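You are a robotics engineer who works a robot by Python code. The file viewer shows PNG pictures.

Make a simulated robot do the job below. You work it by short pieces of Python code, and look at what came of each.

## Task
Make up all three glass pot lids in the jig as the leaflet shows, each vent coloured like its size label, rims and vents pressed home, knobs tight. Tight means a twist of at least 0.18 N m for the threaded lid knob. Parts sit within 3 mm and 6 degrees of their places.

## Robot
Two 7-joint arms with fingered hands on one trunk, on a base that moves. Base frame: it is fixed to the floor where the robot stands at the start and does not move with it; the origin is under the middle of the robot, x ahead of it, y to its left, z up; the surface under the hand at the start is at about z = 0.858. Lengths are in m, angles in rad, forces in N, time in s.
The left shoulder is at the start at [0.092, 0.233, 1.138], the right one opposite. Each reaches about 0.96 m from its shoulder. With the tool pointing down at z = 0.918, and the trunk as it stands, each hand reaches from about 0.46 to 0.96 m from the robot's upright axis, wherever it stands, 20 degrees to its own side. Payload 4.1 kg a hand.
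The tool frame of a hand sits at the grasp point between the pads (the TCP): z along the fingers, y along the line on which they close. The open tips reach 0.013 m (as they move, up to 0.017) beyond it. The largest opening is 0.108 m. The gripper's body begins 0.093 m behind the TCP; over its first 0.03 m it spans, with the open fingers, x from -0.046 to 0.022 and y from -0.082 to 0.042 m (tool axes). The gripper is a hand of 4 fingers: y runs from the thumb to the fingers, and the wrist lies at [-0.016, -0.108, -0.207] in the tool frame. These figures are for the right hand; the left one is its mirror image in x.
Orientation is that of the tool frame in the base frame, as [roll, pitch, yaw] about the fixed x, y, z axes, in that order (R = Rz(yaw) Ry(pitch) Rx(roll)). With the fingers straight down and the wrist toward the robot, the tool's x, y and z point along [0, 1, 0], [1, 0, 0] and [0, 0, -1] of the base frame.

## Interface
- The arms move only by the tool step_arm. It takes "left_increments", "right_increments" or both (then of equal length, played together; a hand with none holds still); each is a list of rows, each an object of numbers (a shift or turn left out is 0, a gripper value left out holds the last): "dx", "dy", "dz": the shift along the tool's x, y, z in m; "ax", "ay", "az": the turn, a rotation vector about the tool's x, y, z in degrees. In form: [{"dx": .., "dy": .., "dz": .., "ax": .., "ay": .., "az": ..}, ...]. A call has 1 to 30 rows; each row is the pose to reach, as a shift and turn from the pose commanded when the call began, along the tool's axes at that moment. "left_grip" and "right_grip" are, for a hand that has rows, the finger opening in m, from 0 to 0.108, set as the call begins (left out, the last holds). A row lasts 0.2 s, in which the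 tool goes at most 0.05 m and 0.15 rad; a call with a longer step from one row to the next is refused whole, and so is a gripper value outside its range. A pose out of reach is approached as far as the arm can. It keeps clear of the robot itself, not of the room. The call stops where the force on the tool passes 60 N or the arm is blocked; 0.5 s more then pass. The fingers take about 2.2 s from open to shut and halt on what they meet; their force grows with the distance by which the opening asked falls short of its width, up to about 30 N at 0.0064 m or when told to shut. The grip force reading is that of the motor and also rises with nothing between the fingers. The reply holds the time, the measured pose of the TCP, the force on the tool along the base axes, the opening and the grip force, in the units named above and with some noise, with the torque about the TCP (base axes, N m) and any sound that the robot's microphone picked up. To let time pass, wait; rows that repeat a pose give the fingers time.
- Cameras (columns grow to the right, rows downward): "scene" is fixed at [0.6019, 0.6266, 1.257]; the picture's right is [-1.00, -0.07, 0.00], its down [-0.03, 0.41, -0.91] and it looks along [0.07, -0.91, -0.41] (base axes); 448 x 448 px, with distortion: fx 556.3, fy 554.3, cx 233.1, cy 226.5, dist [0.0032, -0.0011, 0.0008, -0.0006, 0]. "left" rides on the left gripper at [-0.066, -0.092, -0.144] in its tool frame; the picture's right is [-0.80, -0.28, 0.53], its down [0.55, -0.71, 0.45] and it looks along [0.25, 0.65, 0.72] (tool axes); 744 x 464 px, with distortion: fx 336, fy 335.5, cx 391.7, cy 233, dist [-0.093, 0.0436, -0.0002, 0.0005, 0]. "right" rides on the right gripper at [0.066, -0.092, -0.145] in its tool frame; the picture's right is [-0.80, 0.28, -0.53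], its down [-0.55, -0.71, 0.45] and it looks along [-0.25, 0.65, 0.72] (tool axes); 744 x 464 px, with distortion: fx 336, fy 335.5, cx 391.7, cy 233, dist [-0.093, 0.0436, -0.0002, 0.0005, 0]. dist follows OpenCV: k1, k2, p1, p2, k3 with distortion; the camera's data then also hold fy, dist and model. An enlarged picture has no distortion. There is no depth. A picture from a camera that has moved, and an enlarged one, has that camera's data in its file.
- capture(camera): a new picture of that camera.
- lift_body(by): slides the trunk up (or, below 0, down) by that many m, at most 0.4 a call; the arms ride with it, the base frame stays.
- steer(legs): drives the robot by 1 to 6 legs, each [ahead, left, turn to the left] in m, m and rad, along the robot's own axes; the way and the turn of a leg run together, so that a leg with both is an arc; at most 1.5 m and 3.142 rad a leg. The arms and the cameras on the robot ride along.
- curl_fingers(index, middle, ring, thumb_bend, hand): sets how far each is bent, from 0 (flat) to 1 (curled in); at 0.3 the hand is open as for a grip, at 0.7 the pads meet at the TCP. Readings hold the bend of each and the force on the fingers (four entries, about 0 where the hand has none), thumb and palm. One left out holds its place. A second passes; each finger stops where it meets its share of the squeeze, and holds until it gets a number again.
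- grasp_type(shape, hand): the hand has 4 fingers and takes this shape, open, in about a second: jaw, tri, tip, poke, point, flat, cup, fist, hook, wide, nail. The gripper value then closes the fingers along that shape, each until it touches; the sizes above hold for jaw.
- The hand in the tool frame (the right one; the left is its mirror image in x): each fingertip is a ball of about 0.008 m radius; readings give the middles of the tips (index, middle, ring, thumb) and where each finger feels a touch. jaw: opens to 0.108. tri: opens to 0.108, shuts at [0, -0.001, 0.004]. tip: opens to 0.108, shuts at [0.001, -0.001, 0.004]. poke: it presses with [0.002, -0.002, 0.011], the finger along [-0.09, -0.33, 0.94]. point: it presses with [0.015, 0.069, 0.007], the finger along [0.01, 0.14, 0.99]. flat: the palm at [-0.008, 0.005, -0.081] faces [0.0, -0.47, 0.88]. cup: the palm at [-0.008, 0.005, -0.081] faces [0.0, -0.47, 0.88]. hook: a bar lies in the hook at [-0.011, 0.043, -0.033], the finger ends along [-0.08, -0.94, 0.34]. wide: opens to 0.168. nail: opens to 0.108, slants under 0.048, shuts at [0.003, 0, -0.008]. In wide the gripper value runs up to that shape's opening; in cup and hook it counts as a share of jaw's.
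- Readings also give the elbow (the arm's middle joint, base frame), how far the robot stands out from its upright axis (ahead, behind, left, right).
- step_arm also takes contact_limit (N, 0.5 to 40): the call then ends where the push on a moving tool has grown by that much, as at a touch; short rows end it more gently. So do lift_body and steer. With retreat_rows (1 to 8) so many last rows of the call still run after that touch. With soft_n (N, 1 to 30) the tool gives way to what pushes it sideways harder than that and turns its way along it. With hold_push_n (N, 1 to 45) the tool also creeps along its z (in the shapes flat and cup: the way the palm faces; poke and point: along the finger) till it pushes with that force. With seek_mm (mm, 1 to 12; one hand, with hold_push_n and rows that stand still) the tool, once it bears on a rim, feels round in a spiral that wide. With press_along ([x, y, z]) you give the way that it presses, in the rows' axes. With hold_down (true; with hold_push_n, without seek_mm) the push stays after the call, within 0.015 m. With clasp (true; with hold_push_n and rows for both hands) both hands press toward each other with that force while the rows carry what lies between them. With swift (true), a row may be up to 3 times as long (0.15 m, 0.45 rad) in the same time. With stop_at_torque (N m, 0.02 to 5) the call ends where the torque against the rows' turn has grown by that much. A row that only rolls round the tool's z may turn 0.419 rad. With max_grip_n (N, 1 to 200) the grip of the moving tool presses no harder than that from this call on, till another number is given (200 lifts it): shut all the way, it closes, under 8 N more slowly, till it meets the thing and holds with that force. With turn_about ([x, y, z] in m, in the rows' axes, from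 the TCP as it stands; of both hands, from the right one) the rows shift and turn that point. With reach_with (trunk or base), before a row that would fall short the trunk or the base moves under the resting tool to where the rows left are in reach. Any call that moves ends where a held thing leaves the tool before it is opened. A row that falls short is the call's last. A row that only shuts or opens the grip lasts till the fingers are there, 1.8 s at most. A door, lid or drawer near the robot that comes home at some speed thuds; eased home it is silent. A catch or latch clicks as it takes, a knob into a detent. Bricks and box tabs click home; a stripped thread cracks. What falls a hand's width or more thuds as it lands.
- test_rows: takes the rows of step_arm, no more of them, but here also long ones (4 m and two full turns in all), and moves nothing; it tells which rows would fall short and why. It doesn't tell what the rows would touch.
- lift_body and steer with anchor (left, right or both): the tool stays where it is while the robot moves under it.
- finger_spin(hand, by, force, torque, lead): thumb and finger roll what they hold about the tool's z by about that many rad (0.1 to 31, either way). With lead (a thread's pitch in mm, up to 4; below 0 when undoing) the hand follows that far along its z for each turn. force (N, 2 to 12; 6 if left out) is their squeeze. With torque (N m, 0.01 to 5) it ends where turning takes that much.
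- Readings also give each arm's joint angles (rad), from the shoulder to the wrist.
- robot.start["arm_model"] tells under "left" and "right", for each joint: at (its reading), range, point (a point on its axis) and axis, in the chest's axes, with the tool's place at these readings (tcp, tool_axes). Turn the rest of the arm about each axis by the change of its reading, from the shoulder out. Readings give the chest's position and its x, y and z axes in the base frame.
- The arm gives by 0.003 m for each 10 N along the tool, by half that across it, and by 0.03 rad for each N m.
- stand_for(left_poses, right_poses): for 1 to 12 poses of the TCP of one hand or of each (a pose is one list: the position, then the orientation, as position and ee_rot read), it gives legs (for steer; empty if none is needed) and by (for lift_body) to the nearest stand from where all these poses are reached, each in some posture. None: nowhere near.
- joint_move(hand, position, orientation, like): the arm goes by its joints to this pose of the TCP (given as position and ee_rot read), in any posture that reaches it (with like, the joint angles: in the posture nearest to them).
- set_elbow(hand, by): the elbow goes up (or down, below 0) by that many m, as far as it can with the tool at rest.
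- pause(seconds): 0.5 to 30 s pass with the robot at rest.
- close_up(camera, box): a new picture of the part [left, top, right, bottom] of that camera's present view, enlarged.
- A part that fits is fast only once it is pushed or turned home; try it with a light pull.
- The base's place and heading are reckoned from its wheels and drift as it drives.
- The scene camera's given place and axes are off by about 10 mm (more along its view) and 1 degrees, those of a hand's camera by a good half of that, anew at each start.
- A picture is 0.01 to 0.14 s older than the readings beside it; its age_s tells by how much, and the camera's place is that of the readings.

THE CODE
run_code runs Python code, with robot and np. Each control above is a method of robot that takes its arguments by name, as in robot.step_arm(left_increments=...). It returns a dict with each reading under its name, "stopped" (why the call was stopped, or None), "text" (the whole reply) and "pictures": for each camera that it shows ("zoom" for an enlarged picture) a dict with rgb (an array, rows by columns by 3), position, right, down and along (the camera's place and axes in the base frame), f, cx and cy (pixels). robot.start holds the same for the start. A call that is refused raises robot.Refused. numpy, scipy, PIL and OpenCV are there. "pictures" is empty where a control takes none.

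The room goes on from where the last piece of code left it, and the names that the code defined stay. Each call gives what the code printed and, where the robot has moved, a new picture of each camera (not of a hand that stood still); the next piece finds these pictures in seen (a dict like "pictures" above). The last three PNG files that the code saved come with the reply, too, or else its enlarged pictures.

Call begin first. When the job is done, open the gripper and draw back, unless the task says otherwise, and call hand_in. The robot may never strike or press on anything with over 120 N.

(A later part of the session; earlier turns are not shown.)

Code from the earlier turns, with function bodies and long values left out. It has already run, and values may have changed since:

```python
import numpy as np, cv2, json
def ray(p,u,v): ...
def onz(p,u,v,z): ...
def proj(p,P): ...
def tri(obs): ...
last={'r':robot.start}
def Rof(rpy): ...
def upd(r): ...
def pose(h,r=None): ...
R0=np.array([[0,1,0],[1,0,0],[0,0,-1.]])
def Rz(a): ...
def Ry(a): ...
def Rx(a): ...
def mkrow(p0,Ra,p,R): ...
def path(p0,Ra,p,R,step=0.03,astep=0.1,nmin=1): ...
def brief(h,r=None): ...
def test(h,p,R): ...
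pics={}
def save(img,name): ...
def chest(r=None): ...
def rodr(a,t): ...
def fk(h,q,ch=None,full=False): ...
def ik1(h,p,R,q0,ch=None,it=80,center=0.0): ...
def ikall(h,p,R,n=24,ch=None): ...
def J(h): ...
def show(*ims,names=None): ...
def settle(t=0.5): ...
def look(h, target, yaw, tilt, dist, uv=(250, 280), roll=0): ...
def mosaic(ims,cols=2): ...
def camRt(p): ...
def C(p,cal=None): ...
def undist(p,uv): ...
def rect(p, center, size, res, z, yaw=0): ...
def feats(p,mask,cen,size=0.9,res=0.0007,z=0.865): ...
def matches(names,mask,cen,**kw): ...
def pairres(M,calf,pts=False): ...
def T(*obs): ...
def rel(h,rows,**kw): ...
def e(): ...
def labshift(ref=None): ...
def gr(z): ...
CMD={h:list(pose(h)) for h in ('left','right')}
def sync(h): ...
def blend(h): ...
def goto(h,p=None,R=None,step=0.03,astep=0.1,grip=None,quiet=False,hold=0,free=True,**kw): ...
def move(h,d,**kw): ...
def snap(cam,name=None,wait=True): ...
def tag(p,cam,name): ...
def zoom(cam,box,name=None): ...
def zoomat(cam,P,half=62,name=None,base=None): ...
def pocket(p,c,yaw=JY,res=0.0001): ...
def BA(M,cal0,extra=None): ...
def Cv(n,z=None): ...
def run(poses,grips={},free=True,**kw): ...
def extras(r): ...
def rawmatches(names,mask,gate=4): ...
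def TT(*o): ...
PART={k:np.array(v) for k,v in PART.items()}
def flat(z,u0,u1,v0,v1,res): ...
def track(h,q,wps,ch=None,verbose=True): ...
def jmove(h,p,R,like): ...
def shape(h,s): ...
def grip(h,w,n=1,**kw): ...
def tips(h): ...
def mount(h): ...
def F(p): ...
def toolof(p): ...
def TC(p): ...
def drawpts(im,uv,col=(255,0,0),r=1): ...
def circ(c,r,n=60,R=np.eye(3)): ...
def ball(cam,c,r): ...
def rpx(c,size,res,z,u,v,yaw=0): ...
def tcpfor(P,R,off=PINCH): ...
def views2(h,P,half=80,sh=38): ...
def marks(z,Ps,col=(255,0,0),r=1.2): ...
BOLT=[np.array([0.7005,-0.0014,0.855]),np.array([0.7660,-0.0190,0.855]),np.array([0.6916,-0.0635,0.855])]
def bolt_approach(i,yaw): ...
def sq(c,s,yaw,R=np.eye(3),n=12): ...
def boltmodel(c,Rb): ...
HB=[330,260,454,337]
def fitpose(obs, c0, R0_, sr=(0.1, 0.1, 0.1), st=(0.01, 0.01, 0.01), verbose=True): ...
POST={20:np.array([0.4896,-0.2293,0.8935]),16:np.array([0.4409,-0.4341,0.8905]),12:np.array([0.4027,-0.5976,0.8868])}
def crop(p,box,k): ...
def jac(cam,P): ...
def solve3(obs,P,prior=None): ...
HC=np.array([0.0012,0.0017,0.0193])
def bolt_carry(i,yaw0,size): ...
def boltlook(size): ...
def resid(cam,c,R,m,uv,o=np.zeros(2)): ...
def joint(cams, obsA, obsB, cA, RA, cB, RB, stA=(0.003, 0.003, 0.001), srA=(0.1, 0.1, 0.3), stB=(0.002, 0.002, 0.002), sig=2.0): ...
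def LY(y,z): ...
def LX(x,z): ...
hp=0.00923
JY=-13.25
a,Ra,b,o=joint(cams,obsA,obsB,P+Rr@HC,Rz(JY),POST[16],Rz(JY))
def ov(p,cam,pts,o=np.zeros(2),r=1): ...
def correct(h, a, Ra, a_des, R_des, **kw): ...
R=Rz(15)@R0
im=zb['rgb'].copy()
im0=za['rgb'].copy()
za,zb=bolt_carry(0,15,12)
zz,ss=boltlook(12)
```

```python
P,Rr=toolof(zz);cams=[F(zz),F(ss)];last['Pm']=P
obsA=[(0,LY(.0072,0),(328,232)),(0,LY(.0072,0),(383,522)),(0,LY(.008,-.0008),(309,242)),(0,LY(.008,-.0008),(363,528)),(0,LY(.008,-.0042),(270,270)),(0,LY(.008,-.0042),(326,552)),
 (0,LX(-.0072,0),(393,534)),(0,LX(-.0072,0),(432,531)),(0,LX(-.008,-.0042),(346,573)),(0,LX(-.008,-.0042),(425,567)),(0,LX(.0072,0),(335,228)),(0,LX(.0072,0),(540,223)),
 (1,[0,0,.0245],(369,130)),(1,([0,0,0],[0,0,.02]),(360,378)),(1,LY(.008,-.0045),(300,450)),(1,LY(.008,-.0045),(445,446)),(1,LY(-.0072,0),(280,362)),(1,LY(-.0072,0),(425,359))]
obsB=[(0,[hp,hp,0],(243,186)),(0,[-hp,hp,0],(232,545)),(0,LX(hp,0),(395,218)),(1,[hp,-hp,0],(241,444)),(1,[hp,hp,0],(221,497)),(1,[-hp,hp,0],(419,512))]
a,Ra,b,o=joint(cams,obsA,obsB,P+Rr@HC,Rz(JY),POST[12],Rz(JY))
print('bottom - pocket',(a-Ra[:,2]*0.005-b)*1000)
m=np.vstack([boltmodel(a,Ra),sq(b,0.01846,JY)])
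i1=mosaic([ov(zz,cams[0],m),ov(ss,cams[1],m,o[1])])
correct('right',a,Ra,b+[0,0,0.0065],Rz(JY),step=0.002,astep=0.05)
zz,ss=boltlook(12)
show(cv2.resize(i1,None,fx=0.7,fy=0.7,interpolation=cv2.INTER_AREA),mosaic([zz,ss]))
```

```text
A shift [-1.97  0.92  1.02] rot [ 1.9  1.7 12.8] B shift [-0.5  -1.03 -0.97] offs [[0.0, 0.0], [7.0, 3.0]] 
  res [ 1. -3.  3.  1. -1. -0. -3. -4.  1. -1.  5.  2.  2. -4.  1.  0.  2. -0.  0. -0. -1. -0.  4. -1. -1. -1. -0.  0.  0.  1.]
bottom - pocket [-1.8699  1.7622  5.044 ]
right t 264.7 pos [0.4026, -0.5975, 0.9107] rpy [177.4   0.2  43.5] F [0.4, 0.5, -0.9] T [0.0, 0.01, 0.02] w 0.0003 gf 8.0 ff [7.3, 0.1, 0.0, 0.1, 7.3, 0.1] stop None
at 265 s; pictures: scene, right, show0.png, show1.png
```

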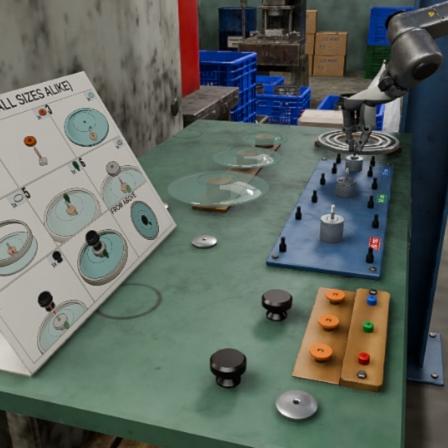

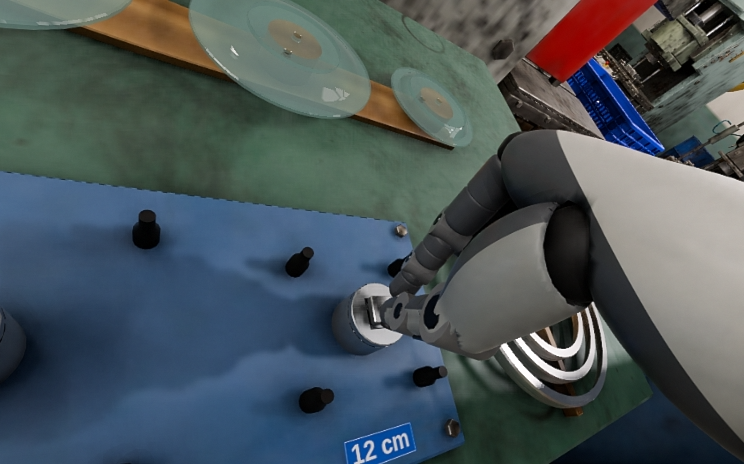

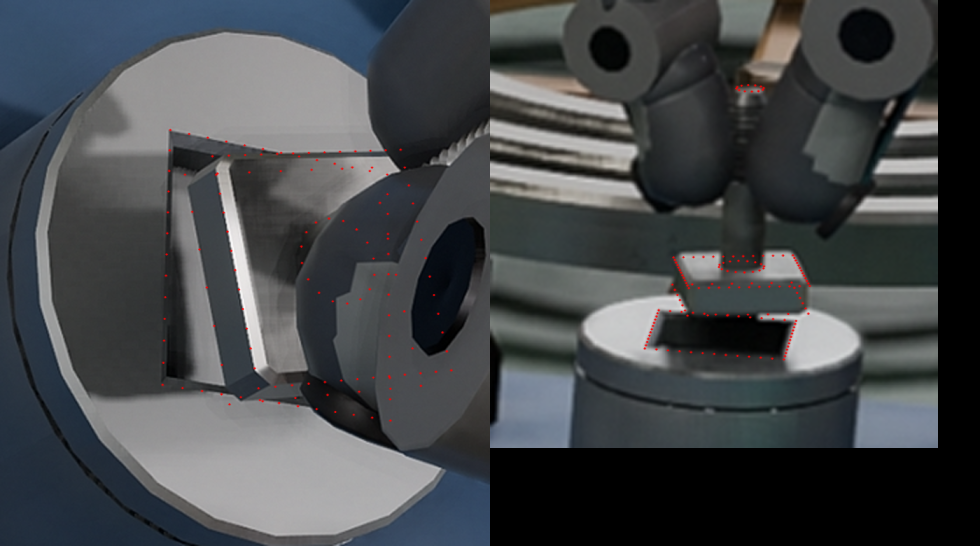

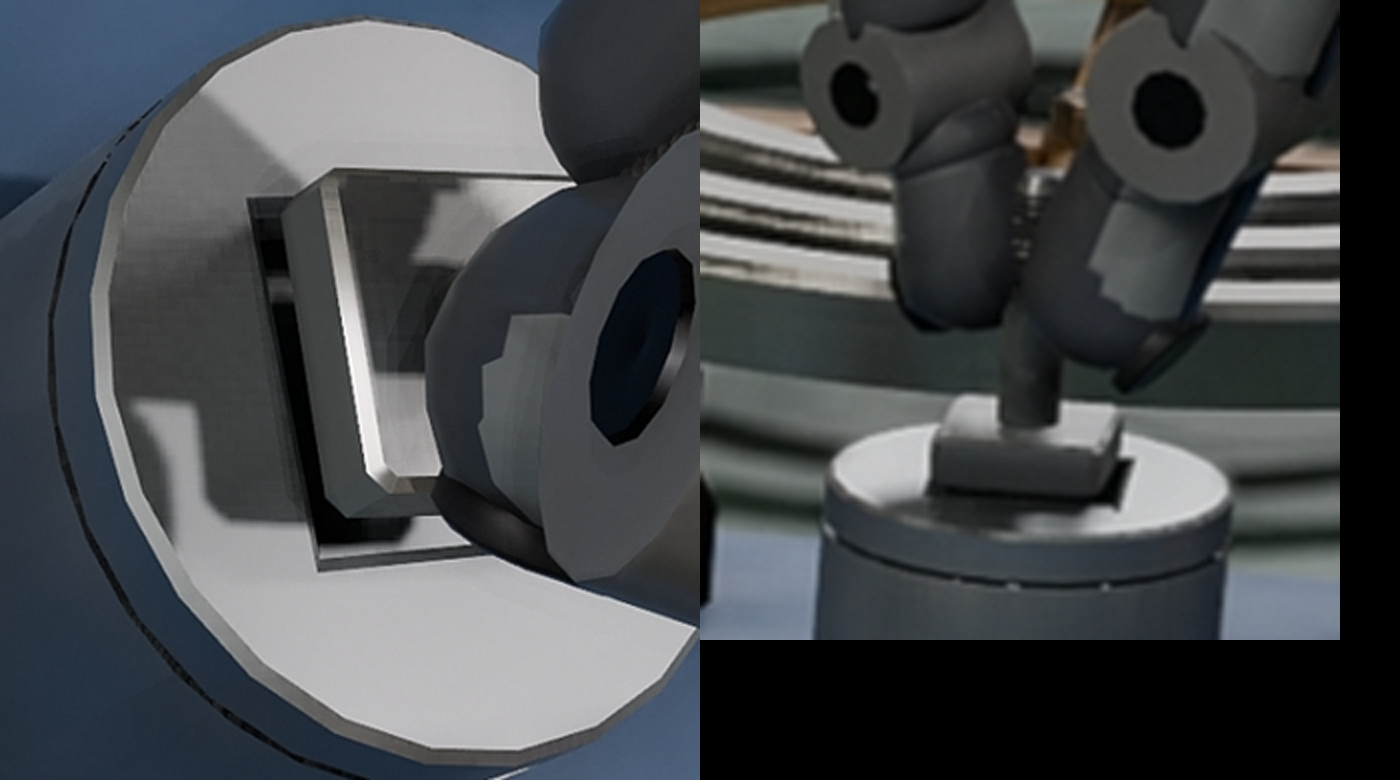

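```python
POST[12]=b.copy()
z_before=CMD['right'][0][2]
r=move('right',[-0.0004,0,-0.009],step=0.0007,contact_limit=3,free=False)
settle();brief('right');print(z_before-pose('right')[0][2])
zz,ss=boltlook(12)
def small(im,k=0.6): return cv2.resize(im,None,fx=k,fy=k,interpolation=cv2.INTER_AREA)
show(small(mosaic([zz,ss])))
```

```text
! ["stopped in row 13 (right hand): the force on the tool changed by as much as was asked; the commanded pose now lies on the row's line, as far along as the tool got"]
right t 268.4 pos [0.4018, -0.5996, 0.9052] rpy [177.4   0.2  43.6] F [0.5, 0.1, 0.2] T [-0.01, -0.02, -0.01] w 0.0 gf 7.6 ff [7.8, 0.0, 0.1, 0.0, 7.8, 0.0] stop stopped in row 13 (right hand): the force on the tool changed by as much as was asked; the commanded pose now lies on the row's line, as far along as the tool got
right t 268.9 pos [0.4018, -0.5996, 0.9053] rpy [177.4   0.2  43.6] F [0.21, 0.54, 1.1] T [0.0, -0.02, 0.0] w 0.0 gf 7.8 ff [7.7, 0.0, 0.0, 0.0, 7.7, 0.0] stop None
0.007121629799318074
at 269 s; pictures: scene, right, show0.png
```

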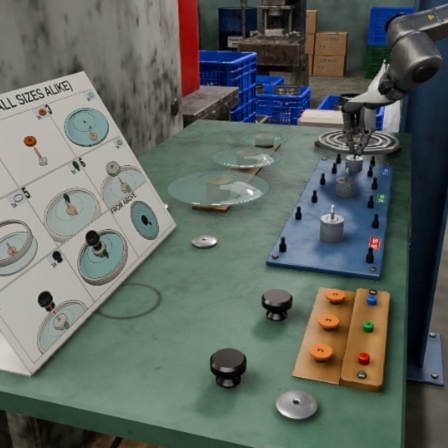

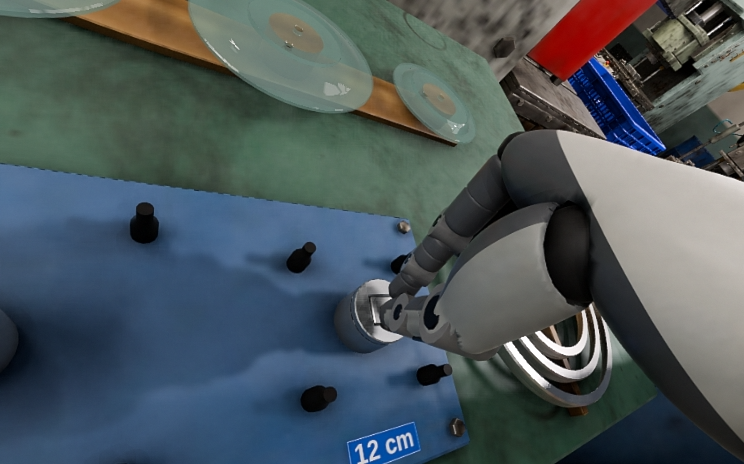

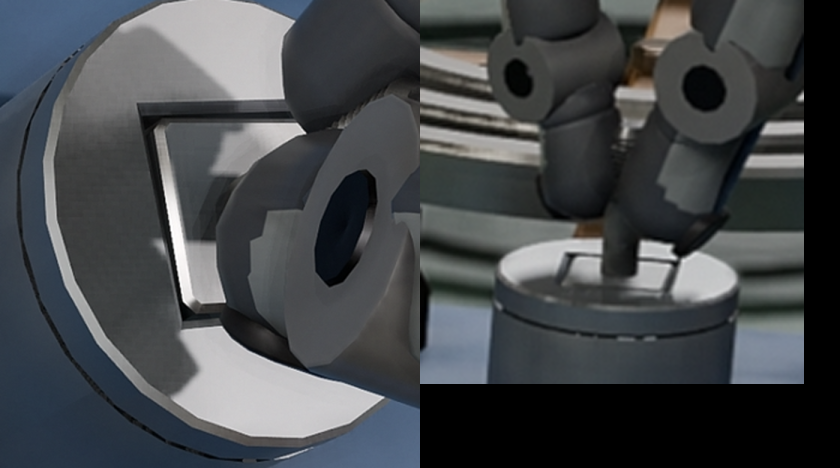

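```python
grip('right',0.024,n=2);move('right',[0,0,0.03],step=0.008,quiet=True);move('right',[0,0,0.06],quiet=True)
shape('right','tri');grip('right',0.036)
ims=[]
for k,(y,tl,d,uv) in enumerate([(10,15,0.26,(230,290)),(35,0,0.27,(290,250))]):
    p,R=look('right',PART['o2'],y,tl,d,uv);print(p)
    goto('right',p+[0,0,0.03],R,quiet=True);goto('right',p,R,quiet=True);b=snap('right','ov%d'%k);print(J('right'))
    ims.append(rect(F(b),[0.50,0.027],0.22,0.0003,0.866,JY)[0])
    for n in ('o1','o2','o3','red','green','blue'): zoomat('right',PART[n],62,n+'_%d'%k,base=b)
show(mosaic(ims),mosaic([rect(F(pics[n+'_%d'%k]),PART[n],0.036,0.00012,0.866,0)[0] for k in (0,1) for n in ('o1','o2','o3','red','green','blue')],6))
```

```text
[ 0.5567 -0.0477  0.9607]
[ 1.66   0.869 -1.356  1.775 -1.684  1.351 -2.028]
[ 0.5141 -0.0497  0.9538]
[ 1.566  1.03  -1.295  2.086 -1.871  1.072 -2.236]
at 285 s; pictures: scene, right, show0.png, show1.png
```

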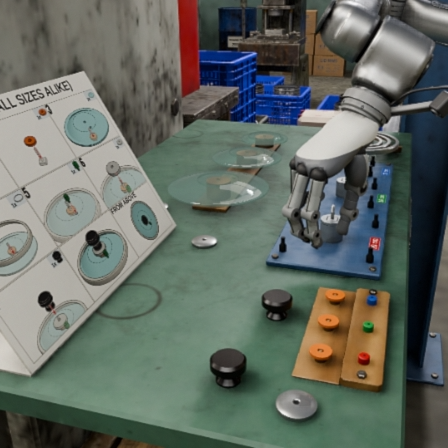

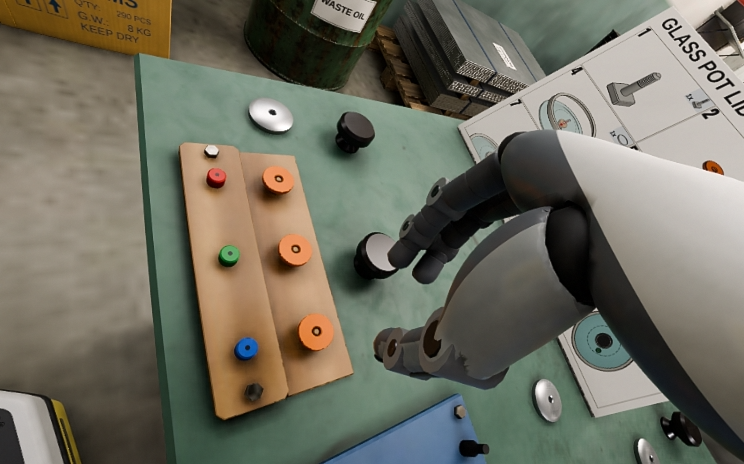

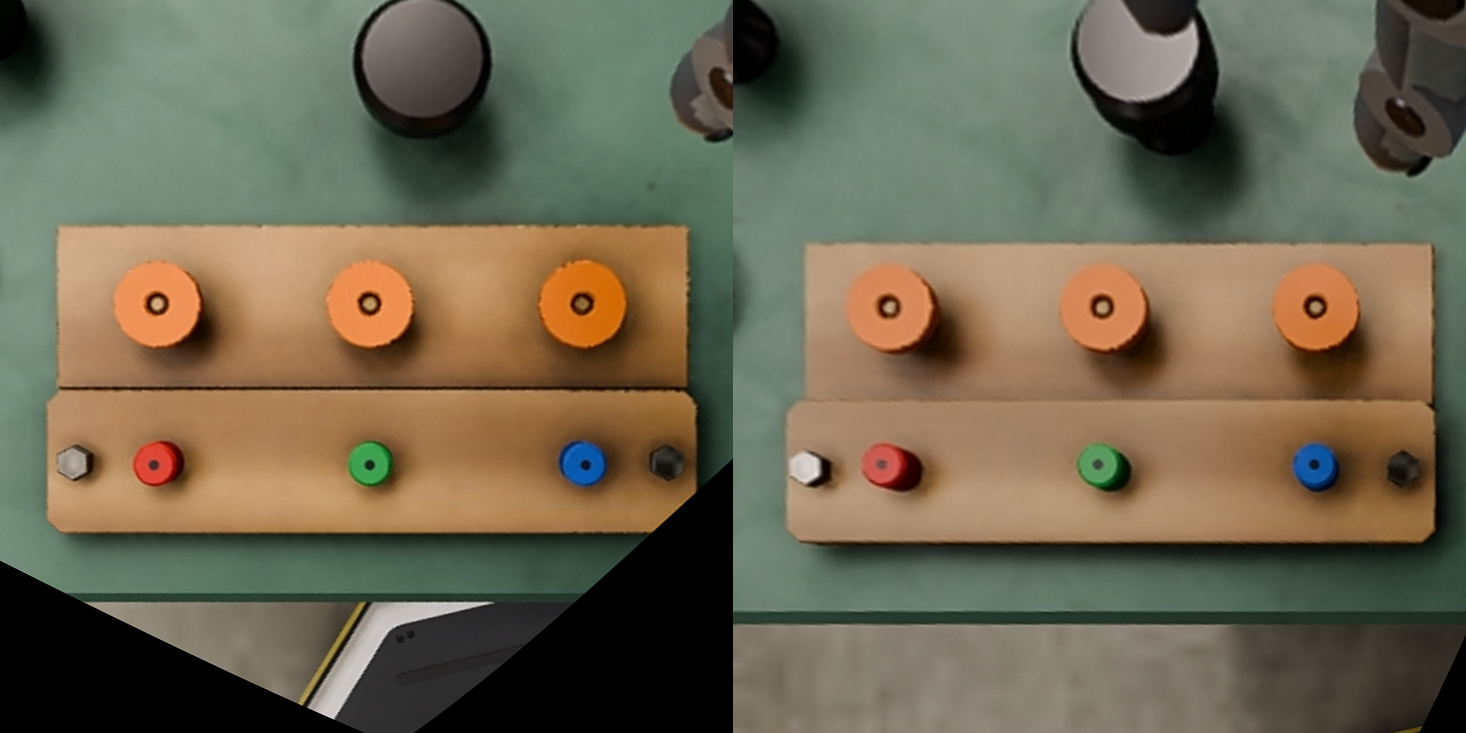

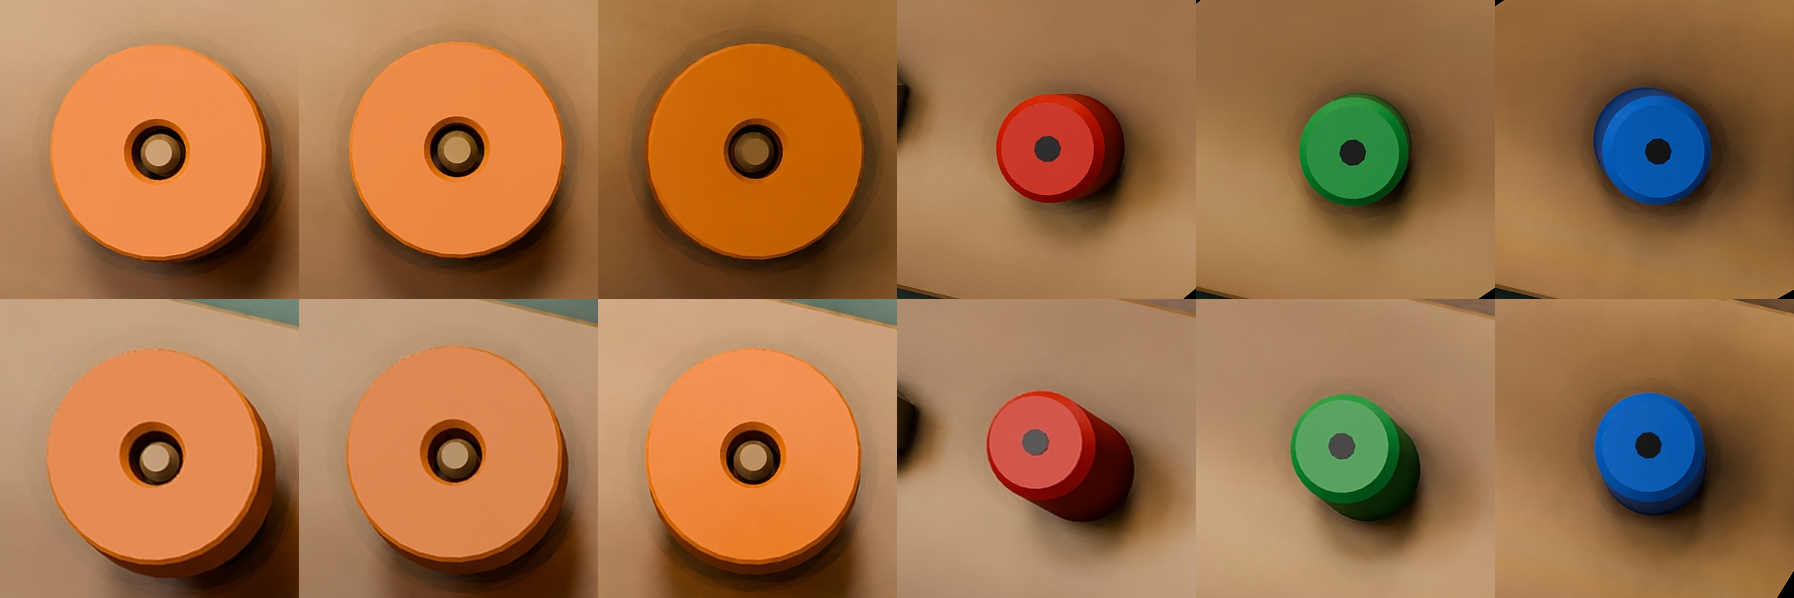

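```python
for n,(a_,b_) in dict(o1=((157,150),(154,154)),o2=((158,149),(155,152)),o3=((157,151),(155,155)),red=((150,149),(138,143)),green=((156,152),(145,147)),blue=((163,151),(153,146))).items():
    X,e=tri([(F(pics[n+'_%d'%k]),*proj(F(pics[n+'_%d'%k]),rpx(PART[n],0.036,0.00012,0.866,*uv))) for k,uv in enumerate((a_,b_))]);print(n,X,e)
    PART[n+'r']=X
OW={'o1':np.array([0.5327,0.0837,0.866]),'o2':np.array([0.5179,0.0214,0.866]),'o3':np.array([0.5032,-0.0407,0.866])}
TRI_O=np.array([0.0,0.0018,0.0038])
def washer_approach(n,yaw=42):
    R=Rz(yaw)@R0;c=OW[n]
    goto('right',tcpfor(c+[0,0,0.06],R,TRI_O),R,grip=0.033,quiet=True)
    goto('right',tcpfor(c+[0,0,0.015],R,TRI_O),R,step=0.012,quiet=True)
    z,s=views2('right',c,80);m=np.vstack([circ(c,0.0127),circ(c,0.0039,16)])
    i1=[marks(z,m,(0,0,255),0.9),marks(s,m,(0,0,255),0.7)]
    goto('right',tcpfor(c+[0,0,-0.0018],R,TRI_O),R,step=0.004,contact_limit=2.5);print(J('right'),tips('right')*1000)
    z,s=views2('right',c,80)
    show(mosaic(i1+[marks(z,m,(0,0,255),0.9),s]))
washer_approach('o3')
```

```text
o1 [0.5327 0.0839 0.8655] [0.0003, 0.0003]
o2 [0.5178 0.0214 0.8658] [0.0002, 0.0002]
o3 [ 0.5032 -0.0408  0.8654] [0.0002, 0.0002]
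red [0.4856 0.095  0.8687] [0.0004, 0.0004]
green [0.471  0.0327 0.8685] [0.0004, 0.0004]
blue [ 0.4563 -0.0299  0.8685] [0.0004, 0.0004]
right t 289.2 pos [0.5021, -0.0417, 0.8687] rpy [-179.9    0.1  132.1] F [-0.7, 0.7, 0.4] T [-0.01, -0.02, -0.01] w 0.0328 gf 0.0 ff [0.0, 0.0, 0.0, 0.0, 0.0, 0.1] stop None
[ 1.419  0.974 -1.356  2.112 -2.053  0.969 -2.274] [[  8.3  24.    5.1]
 [ -8.7  23.3   4.4]
 [-26.9  -8.  -58.9]
 [ -2.  -25.2   3.1]]
at 290 s; pictures: scene, right, show0.png
```

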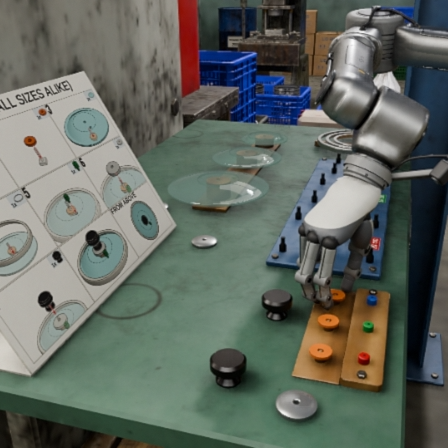

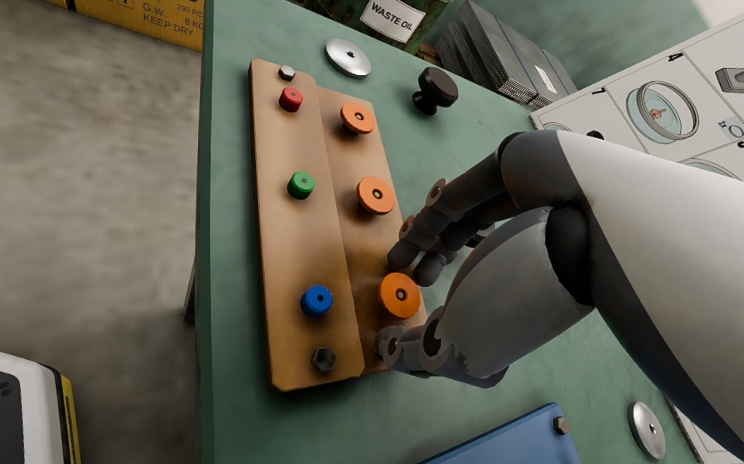

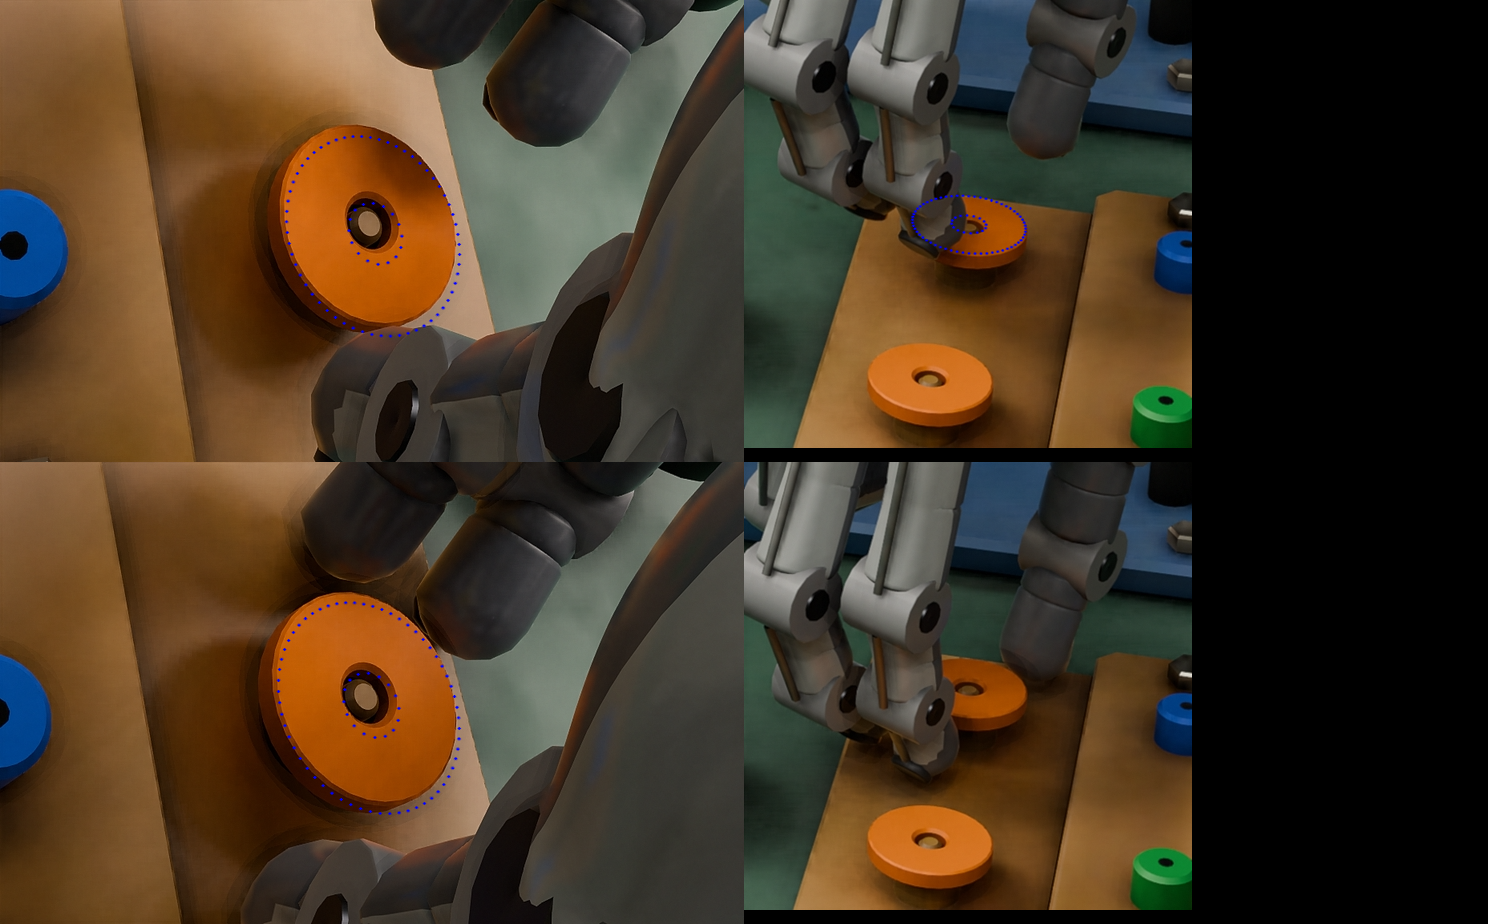

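```python
from scipy.optimize import minimize
def fitcirc(p,cam,c,rs,search=0.003,R=np.eye(3),angs=None,sig=1.2,freez=False,n=120,step=None):
    # rs: [(radius, height offset)], returns the centre that puts most edge strength on these circles
    img=cv2.GaussianBlur(np.sqrt(p['rgb'].astype(np.float32)),(0,0),sig)
    gx=cv2.Sobel(img,cv2.CV_32F,1,0)/8;gy=cv2.Sobel(img,cv2.CV_32F,0,1)/8
    a=np.linspace(0,2*np.pi,n,endpoint=False) if angs is None else np.radians(angs)
    U=np.c_[np.cos(a),np.sin(a),0*a]@R.T;Tn=np.c_[-np.sin(a),np.cos(a),0*a]@R.T
    P0=np.vstack([U*r+R[:,2]*dz for r,dz in rs]);T0=np.vstack([Tn]*len(rs));c=np.array(c,float)
    t=proj(cam,c+P0+T0*1e-4)-proj(cam,c+P0);t/=np.linalg.norm(t,axis=1)[:,None];N=np.c_[t[:,1],-t[:,0]].astype(np.float32)
    def score(cc):
        uv=proj(cam,cc+P0).astype(np.float32)
        a_=cv2.remap(gx,uv[:,:1],uv[:,1:],cv2.INTER_LINEAR)[:,0];b_=cv2.remap(gy,uv[:,:1],uv[:,1:],cv2.INTER_LINEAR)[:,0]
        g=np.linalg.norm(a_*N[:,:1]+b_*N[:,1:],axis=1);return np.sqrt(g+1e-4).mean()
    px=1e-4/np.linalg.norm(proj(cam,c+R[:,0]*1e-4)-proj(cam,c));st=step or max(1.5*px,search/15)
    G=np.arange(-search,search+1e-9,st)
    best=max(((score(c+R@[x,y,0]),x,y) for x in G for y in G))
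    d=c-cam['position'];d/=np.linalg.norm(d)
    f=lambda v:-score(c+R@[v[0]*1e-3,v[1]*1e-3,0]+(d*v[2]*1e-2 if freez else 0))
    x0=np.array([best[1]*1e3,best[2]*1e3]+([0] if freez else []))
    s=minimize(f,x0,method='Nelder-Mead',options=dict(initial_simplex=np.vstack([x0,x0+np.eye(len(x0))*0.15]),xatol=0.005,fatol=1e-6))
    return c+R@[s.x[0]*1e-3,s.x[1]*1e-3,0]+(d*s.x[2]*1e-2 if freez else 0),-s.fun
WR=[(0.01255,0),(0.00385,0)]
for n in ('o1','o2','o3'):
    p=pics[n+'_0']
    best=max((fitcirc(p,F(p),PART[n+'r'],[(r,0)],0.001)[1],r) for r in np.arange(0.012,0.0132,0.0001));b2=max((fitcirc(p,F(p),PART[n+'r'],[(r,0)],0.001)[1],r) for r in np.arange(0.0036,0.0042,0.00005));print(best,b2)
WB=[315,245,475,345]
def washer_in_tool(guess,search=0.003):
    z=zoom('right',WB);c,sc=fitcirc(z,TC(z),guess,WR,search);print('  washer in tool',(c*1000).round(2),round(sc,3))
    return c,ov(z,TC(z),np.vstack([circ(c,r,30) for r,_ in WR]),r=0.8)
c,i1=washer_in_tool(TRI_O-[0,0,0.0015]);
d=c-TRI_O;d[2]=0;move('right',CMD['right'][1]@d,quiet=True);settle()
c,i2=washer_in_tool(TRI_O-[0,0,0.0015])
grip('right',0.0,n=3,max_grip_n=6);settle();brief('right');print(last['r']['right_touch'])
c,i3=washer_in_tool(c)
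move('right',[0,0,0.02],step=0.003,free=False);settle()
c,i4=washer_in_tool(c)
show(small(mosaic([i1,i2,i3,i4]),0.8),zoomat('scene',CMD['right'][0],38))
```

```text
(np.float64(1.0957541465759277), np.float64(0.012699999999999996)) (np.float64(1.481658935546875), np.float64(0.0037))
(np.float64(1.0702449083328247), np.float64(0.012999999999999994)) (np.float64(1.4767578840255737), np.float64(0.00365))
(np.float64(1.1106499433517456), np.float64(0.012899999999999995)) (np.float64(1.2456433773040771), np.float64(0.0036))
  washer in tool [1.02 3.41 2.3 ] 1.198
  washer in tool [-0.17  1.87  2.3 ] 1.183
right t 292.9 pos [0.5028, -0.0399, 0.8692] rpy [-179.9    0.1  132.1] F [-0.31, -0.03, 0.0] T [0.01, -0.01, 0.01] w 0.0187 gf 6.0 ff [3.4, 2.6, 0.0, 0.1, 5.4, 0.0] stop None
[[0.0059, 0.0108, 0.0037], [-0.0064, 0.0124, 0.0049], None, [-0.0007, -0.0123, 0.0025]]
  washer in tool [-0.92  2.48  2.3 ] 1.011
right t 294.5 pos [0.5026, -0.0408, 0.8879] rpy [-179.9    0.2  132.1] F [-0.1, 1.0, -0.1] T [-0.03, 0.0, 0.02] w 0.0187 gf 6.2 ff [3.4, 2.6, 0.0, 0.0, 5.4, 0.0] stop None
  washer in tool [-0.94  2.49  2.3 ] 0.977
at 295 s; pictures: scene, right, show0.png, show1.png
```

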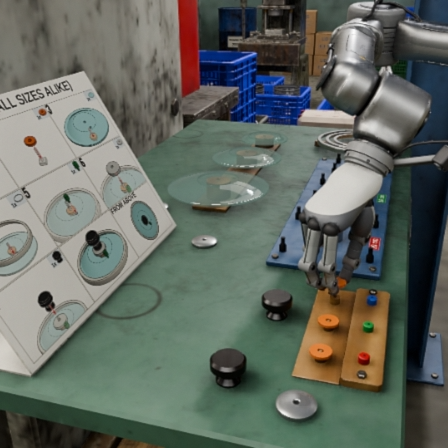

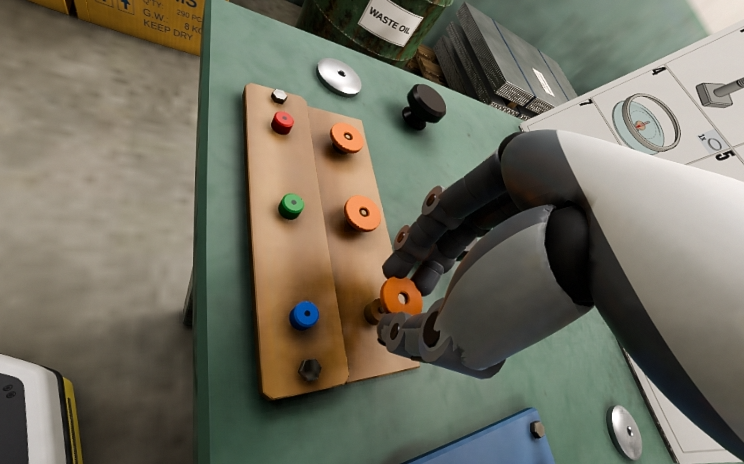

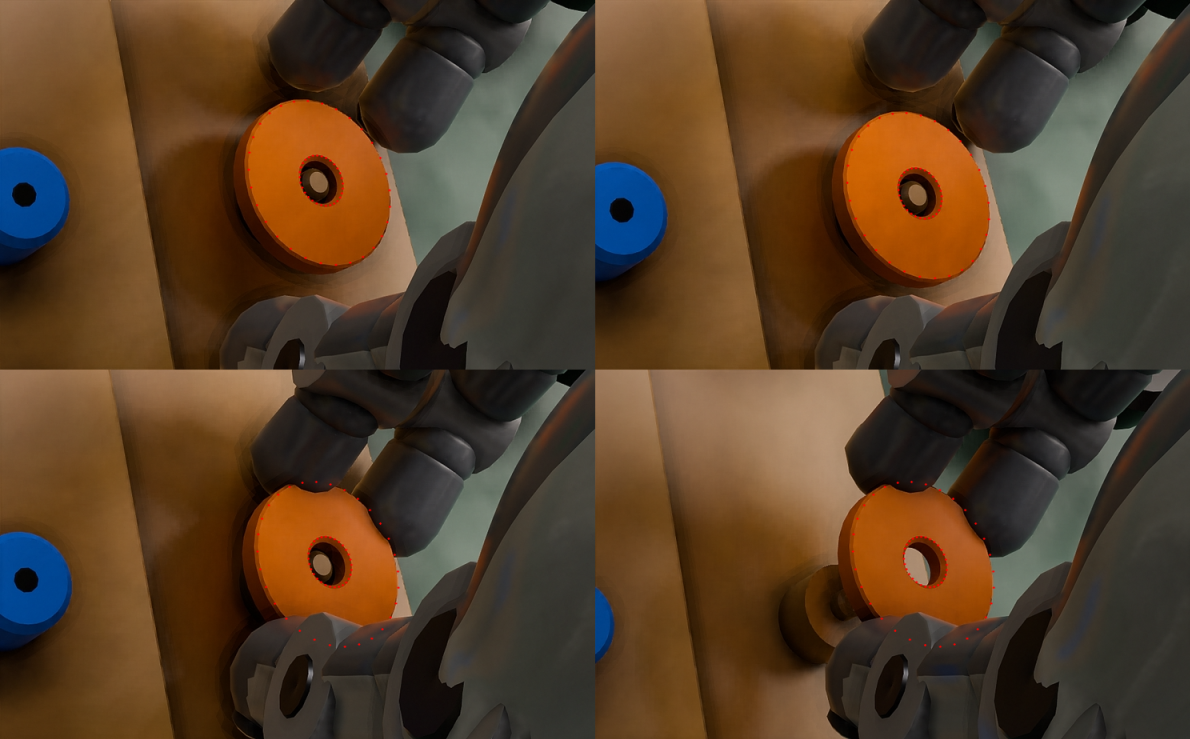

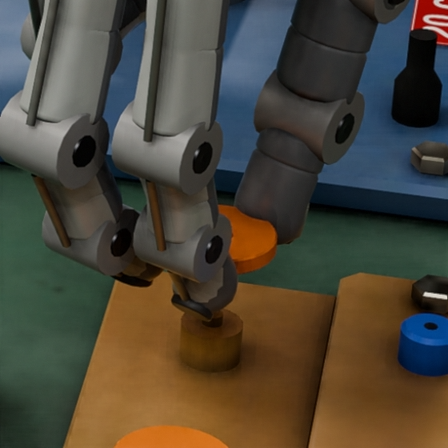

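```python
WR=[(0.0127,0),(0.0037,0)]
TIPH=0.0243
def see_tip(size,yaw,hole,side=0.022,up=0.012):
    R=Rz(yaw)@R0;tip=POST[size]+[0,0,TIPH]
    o=-R[:,0]*side+[0,0,up]
    goto('right',tcpfor(tip+o+[0,0,0.05],R,hole),R,quiet=True)
    goto('right',tcpfor(tip+o,R,hole),R,step=0.012,quiet=True)
    b=snap('right');z=zoomat('right',tip,62,base=b);cam=F(z)
    c,sc=fitcirc(z,cam,tip,[(0.0018,0)],0.003,n=40)
    P,Rr=toolof(z);off=CMD['right'][0]-P
    print('  tip',c,'vs',tip,'score',round(sc,2),'cmd-est',(off*1000).round(1))
    return c+off,ov(z,cam,circ(c,0.0018,16),r=0.7),Rr
def washer_hover(size,yaw,c,gap=0.003):
    hole=c+[0,0,0.004]
    move('right',[0,0,0.06],quiet=True)
    t,i1,Rr=see_tip(size,yaw,hole)
    c2,i2=washer_in_tool(c)
    hole=c2+[0,0,0.004]
    goto('right',t+[0,0,0.012]-Rr@hole,step=0.01,quiet=True)
    goto('right',t+[0,0,gap]-Rr@hole,step=0.003,contact_limit=2)
    settle();s=zoomat('scene',t,38);ss=crop(s,(124,124,324,304),3)
    P=CMD['right'][0]
    m=np.vstack([circ(P+Rr@c2,0.0127,40),circ(P+Rr@c2,0.0037,16),circ(t,0.0018,10),circ(t-[0,0,0.02],0.003,10)])
    show(mosaic([small(mosaic([i1,zoom('right',WB)],1),0.58),ov(ss,F(ss),m,r=1)]))
    return t,c2,ss
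t,c,ss=washer_hover(20,-15,c)
```

```text
tip [ 0.491  -0.2289  0.9193] vs [ 0.4897 -0.2288  0.9193] score 0.86 cmd-est [ 0.  -0.5  0.8]
  washer in tool [-0.35  1.85  2.3 ] 0.839
right t 302.5 pos [0.4886, -0.2297, 0.9285] rpy [-180.    -0.1   75.1] F [0.2, 0.1, 0.3] T [0.01, -0.03, -0.01] w 0.0187 gf 3.8 ff [2.0, 2.2, 0.0, 0.0, 3.6, 0.1] stop None
at 303 s; pictures: scene, right, show0.png
```

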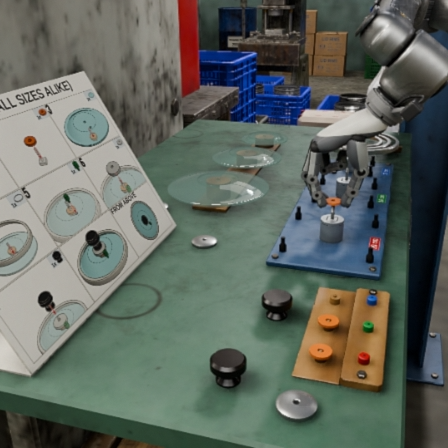

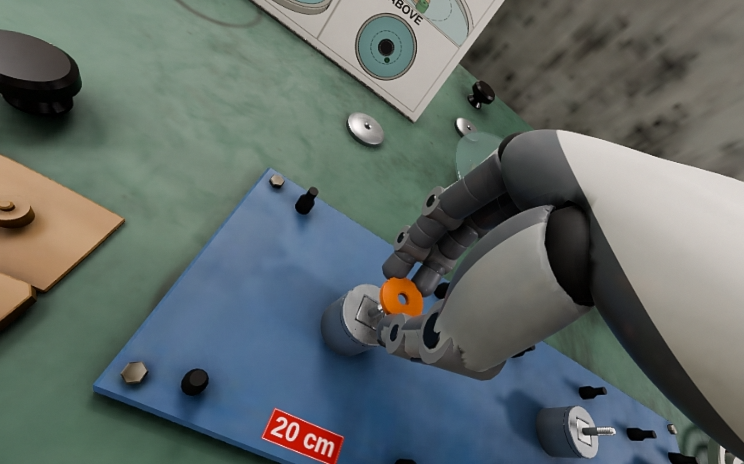

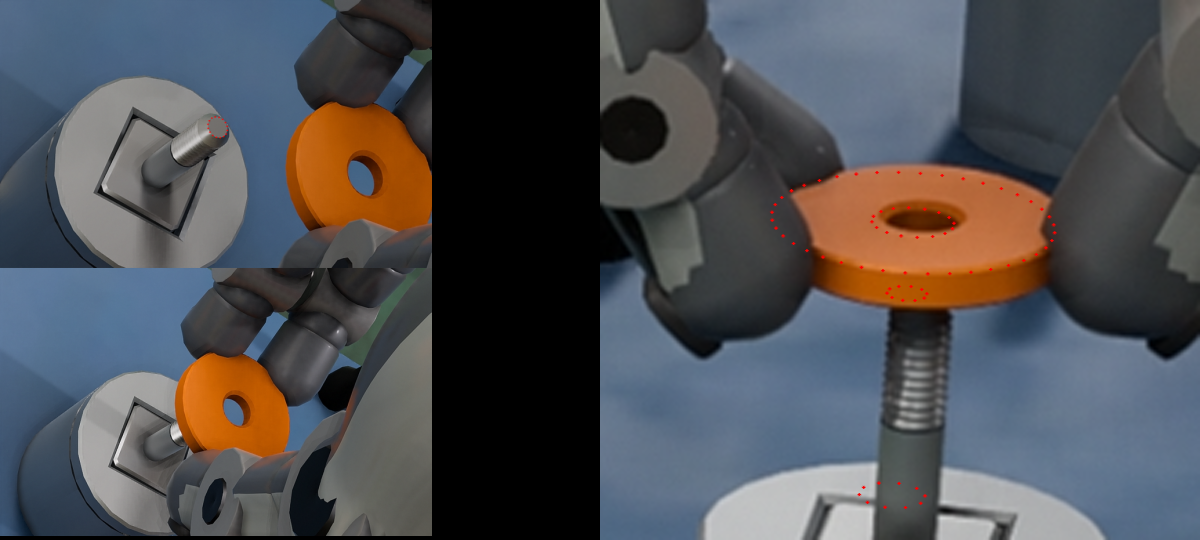

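```python
z_before=CMD['right'][0][2]
move('right',[-0.0004,0,-0.002],quiet=True,step=0.001)
r=move('right',[0,0,-0.0185],step=0.001,contact_limit=2,free=False)
settle();print(z_before-CMD['right'][0][2])
s=zoomat('scene',POST[20]+[0,0,0.01],38)
show(mosaic([zoom('right',WB),s]))
```

```text
! ["stopped in row 19 (right hand): the force on the tool changed by as much as was asked; the commanded pose now lies on the row's line, as far along as the tool got"]
right t 308.7 pos [0.4896, -0.2279, 0.9086] rpy [-180.    -0.2   75. ] F [0.8, 0.1, 1.5] T [0.03, -0.03, 0.01] w 0.0168 gf 5.7 ff [4.4, 3.0, 0.1, 0.0, 5.2, 0.1] stop stopped in row 19 (right hand): the force on the tool changed by as much as was asked; the commanded pose now lies on the row's line, as far along as the tool got
0.020663304694012008
at 309 s; pictures: scene, right, show0.png
```

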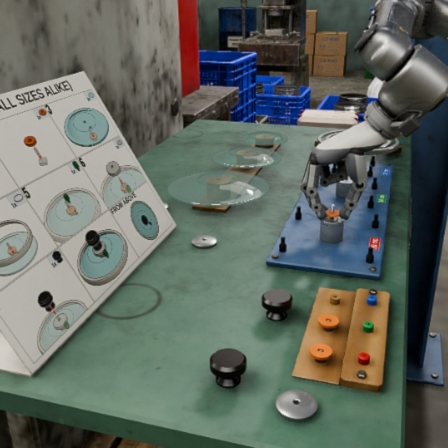

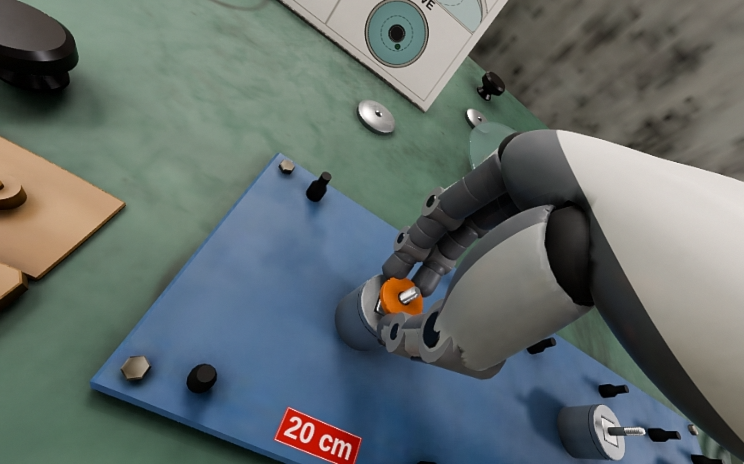

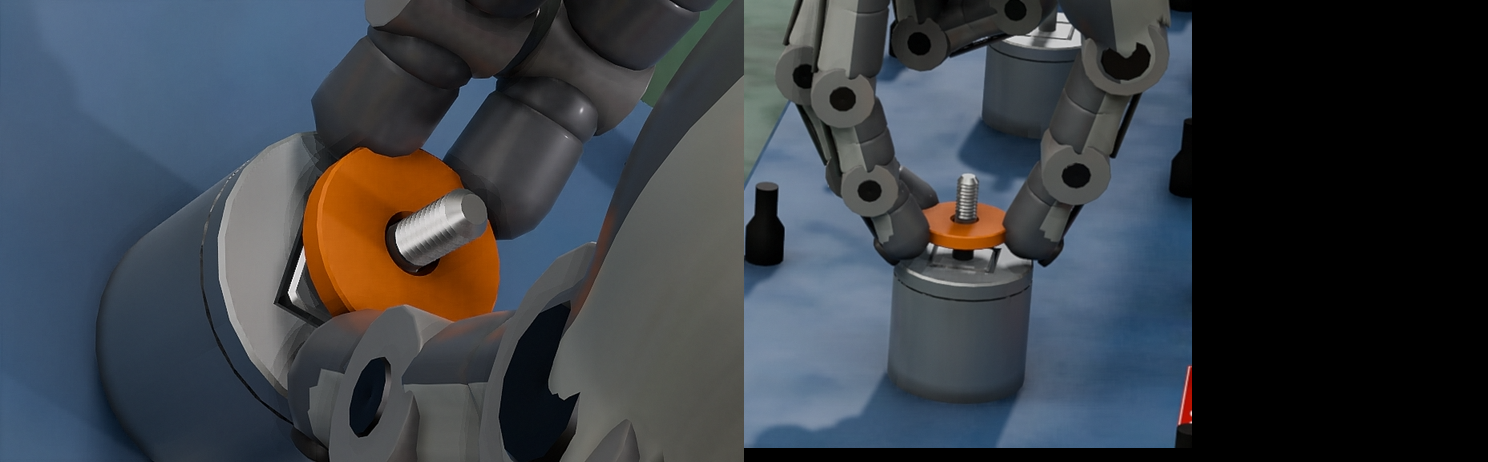

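```python
move('right',[0,0,0.0007],quiet=True,free=False)
grip('right',0.034,n=3);move('right',[0,0,0.03],step=0.008,quiet=True);move('right',[0,0,0.05],quiet=True)
s1=zoomat('scene',POST[20]+[0,0,0.01],38)
def washer_pick(n,yaw=42):
    R=Rz(yaw)@R0;c0=OW[n]
    goto('right',tcpfor(c0+[0,0,0.11],R,TRI_O),R,grip=0.034,quiet=True)
    goto('right',tcpfor(c0+[0,0,0.012],R,TRI_O),R,step=0.015,quiet=True);settle()
    c,i0=washer_in_tool(TRI_O+[0,0,0.012],0.005)
    d=c-TRI_O;d[2]=0
    if np.linalg.norm(d)>0.004: show(i0);raise Exception('washer not where expected')
    move('right',CMD['right'][1]@d,quiet=True)
    move('right',[0,0,-0.0138],step=0.004,contact_limit=2.5);settle()
    c,i1=washer_in_tool(TRI_O-[0,0,0.0015])
    d=c-TRI_O;d[2]=0
    if np.linalg.norm(d)>0.0006: move('right',CMD['right'][1]@d,quiet=True)
    grip('right',0.0,n=3,max_grip_n=6);settle();brief('right');print(last['r']['right_touch'])
    move('right',[0,0,0.02],step=0.003,free=False,quiet=True);settle()
    c,i2=washer_in_tool(c)
    return c,[i0,i1,i2]
c,ims=washer_pick('o2')
show(mosaic([small(i,0.6) for i in ims]+[small(s1['rgb'],0.62)],4))
```

```text
washer in tool [ 0.35  3.86 15.8 ] 1.151
right t 320.2 pos [0.5182, 0.0219, 0.8687] rpy [-179.9   -0.1  131.8] F [-0.5, -0.7, 0.2] T [0.0, -0.03, -0.03] w 0.0345 gf 0.2 ff [0.0, 0.1, 0.0, 0.0, 0.0, 0.1] stop None
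  washer in tool [-0.   0.1  2.3] 1.117
right t 323.5 pos [0.5167, 0.0209, 0.8686] rpy [-179.8    0.1  131.9] F [0.35, 0.39, 0.05] T [-0.02, -0.03, 0.02] w 0.0157 gf 6.2 ff [3.3, 3.3, 0.1, 0.0, 5.6, 0.0] stop None
[[0.0062, 0.0099, 0.0049], [-0.006, 0.0094, 0.0046], None, [-0.0016, -0.0127, 0.0024]]
  washer in tool [-0.93  1.5   2.3 ] 0.897
at 326 s; pictures: scene, right, show0.png
```

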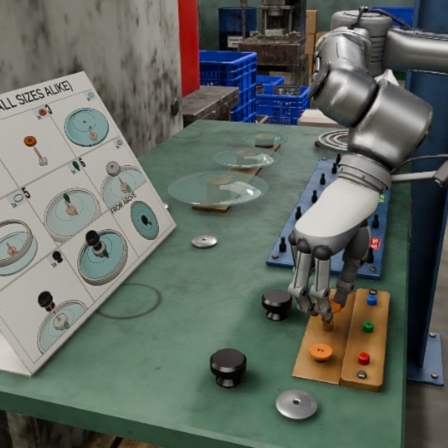

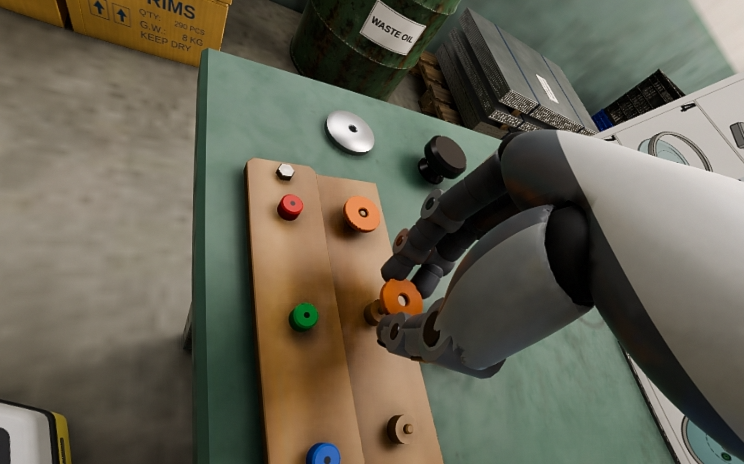

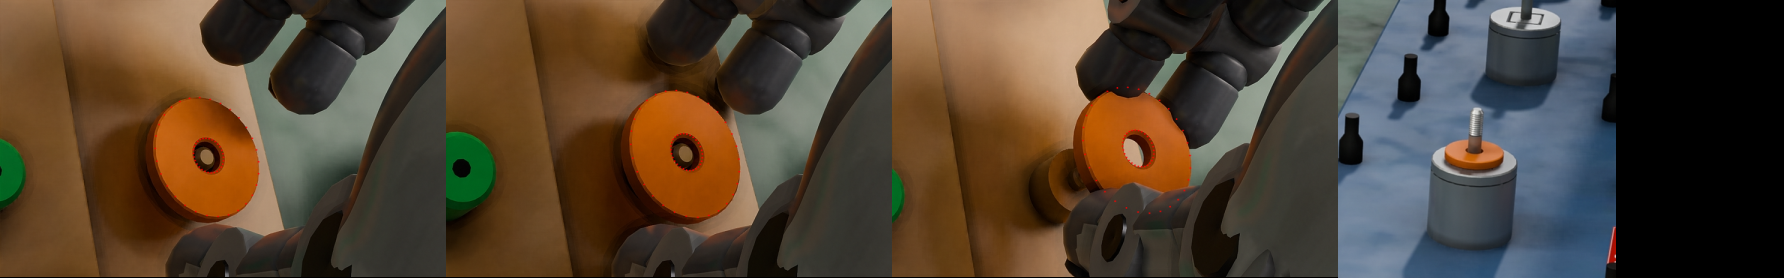

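```python
t,c,ss=washer_hover(16,-22,c)
```

```text
tip [ 0.442  -0.4349  0.9154] vs [ 0.4414 -0.4339  0.9154] score 0.82 cmd-est [-0.1  0.1  0.6]
  washer in tool [-1.28  1.12  2.3 ] 0.795
right t 335.7 pos [0.4415, -0.4335, 0.9252] rpy [-179.9    0.2   68. ] F [0.1, -0.1, -1.1] T [0.0, 0.0, -0.04] w 0.0157 gf 6.0 ff [3.1, 3.5, 0.0, 0.0, 5.7, 0.0] stop None
at 336 s; pictures: scene, right, show0.png
```

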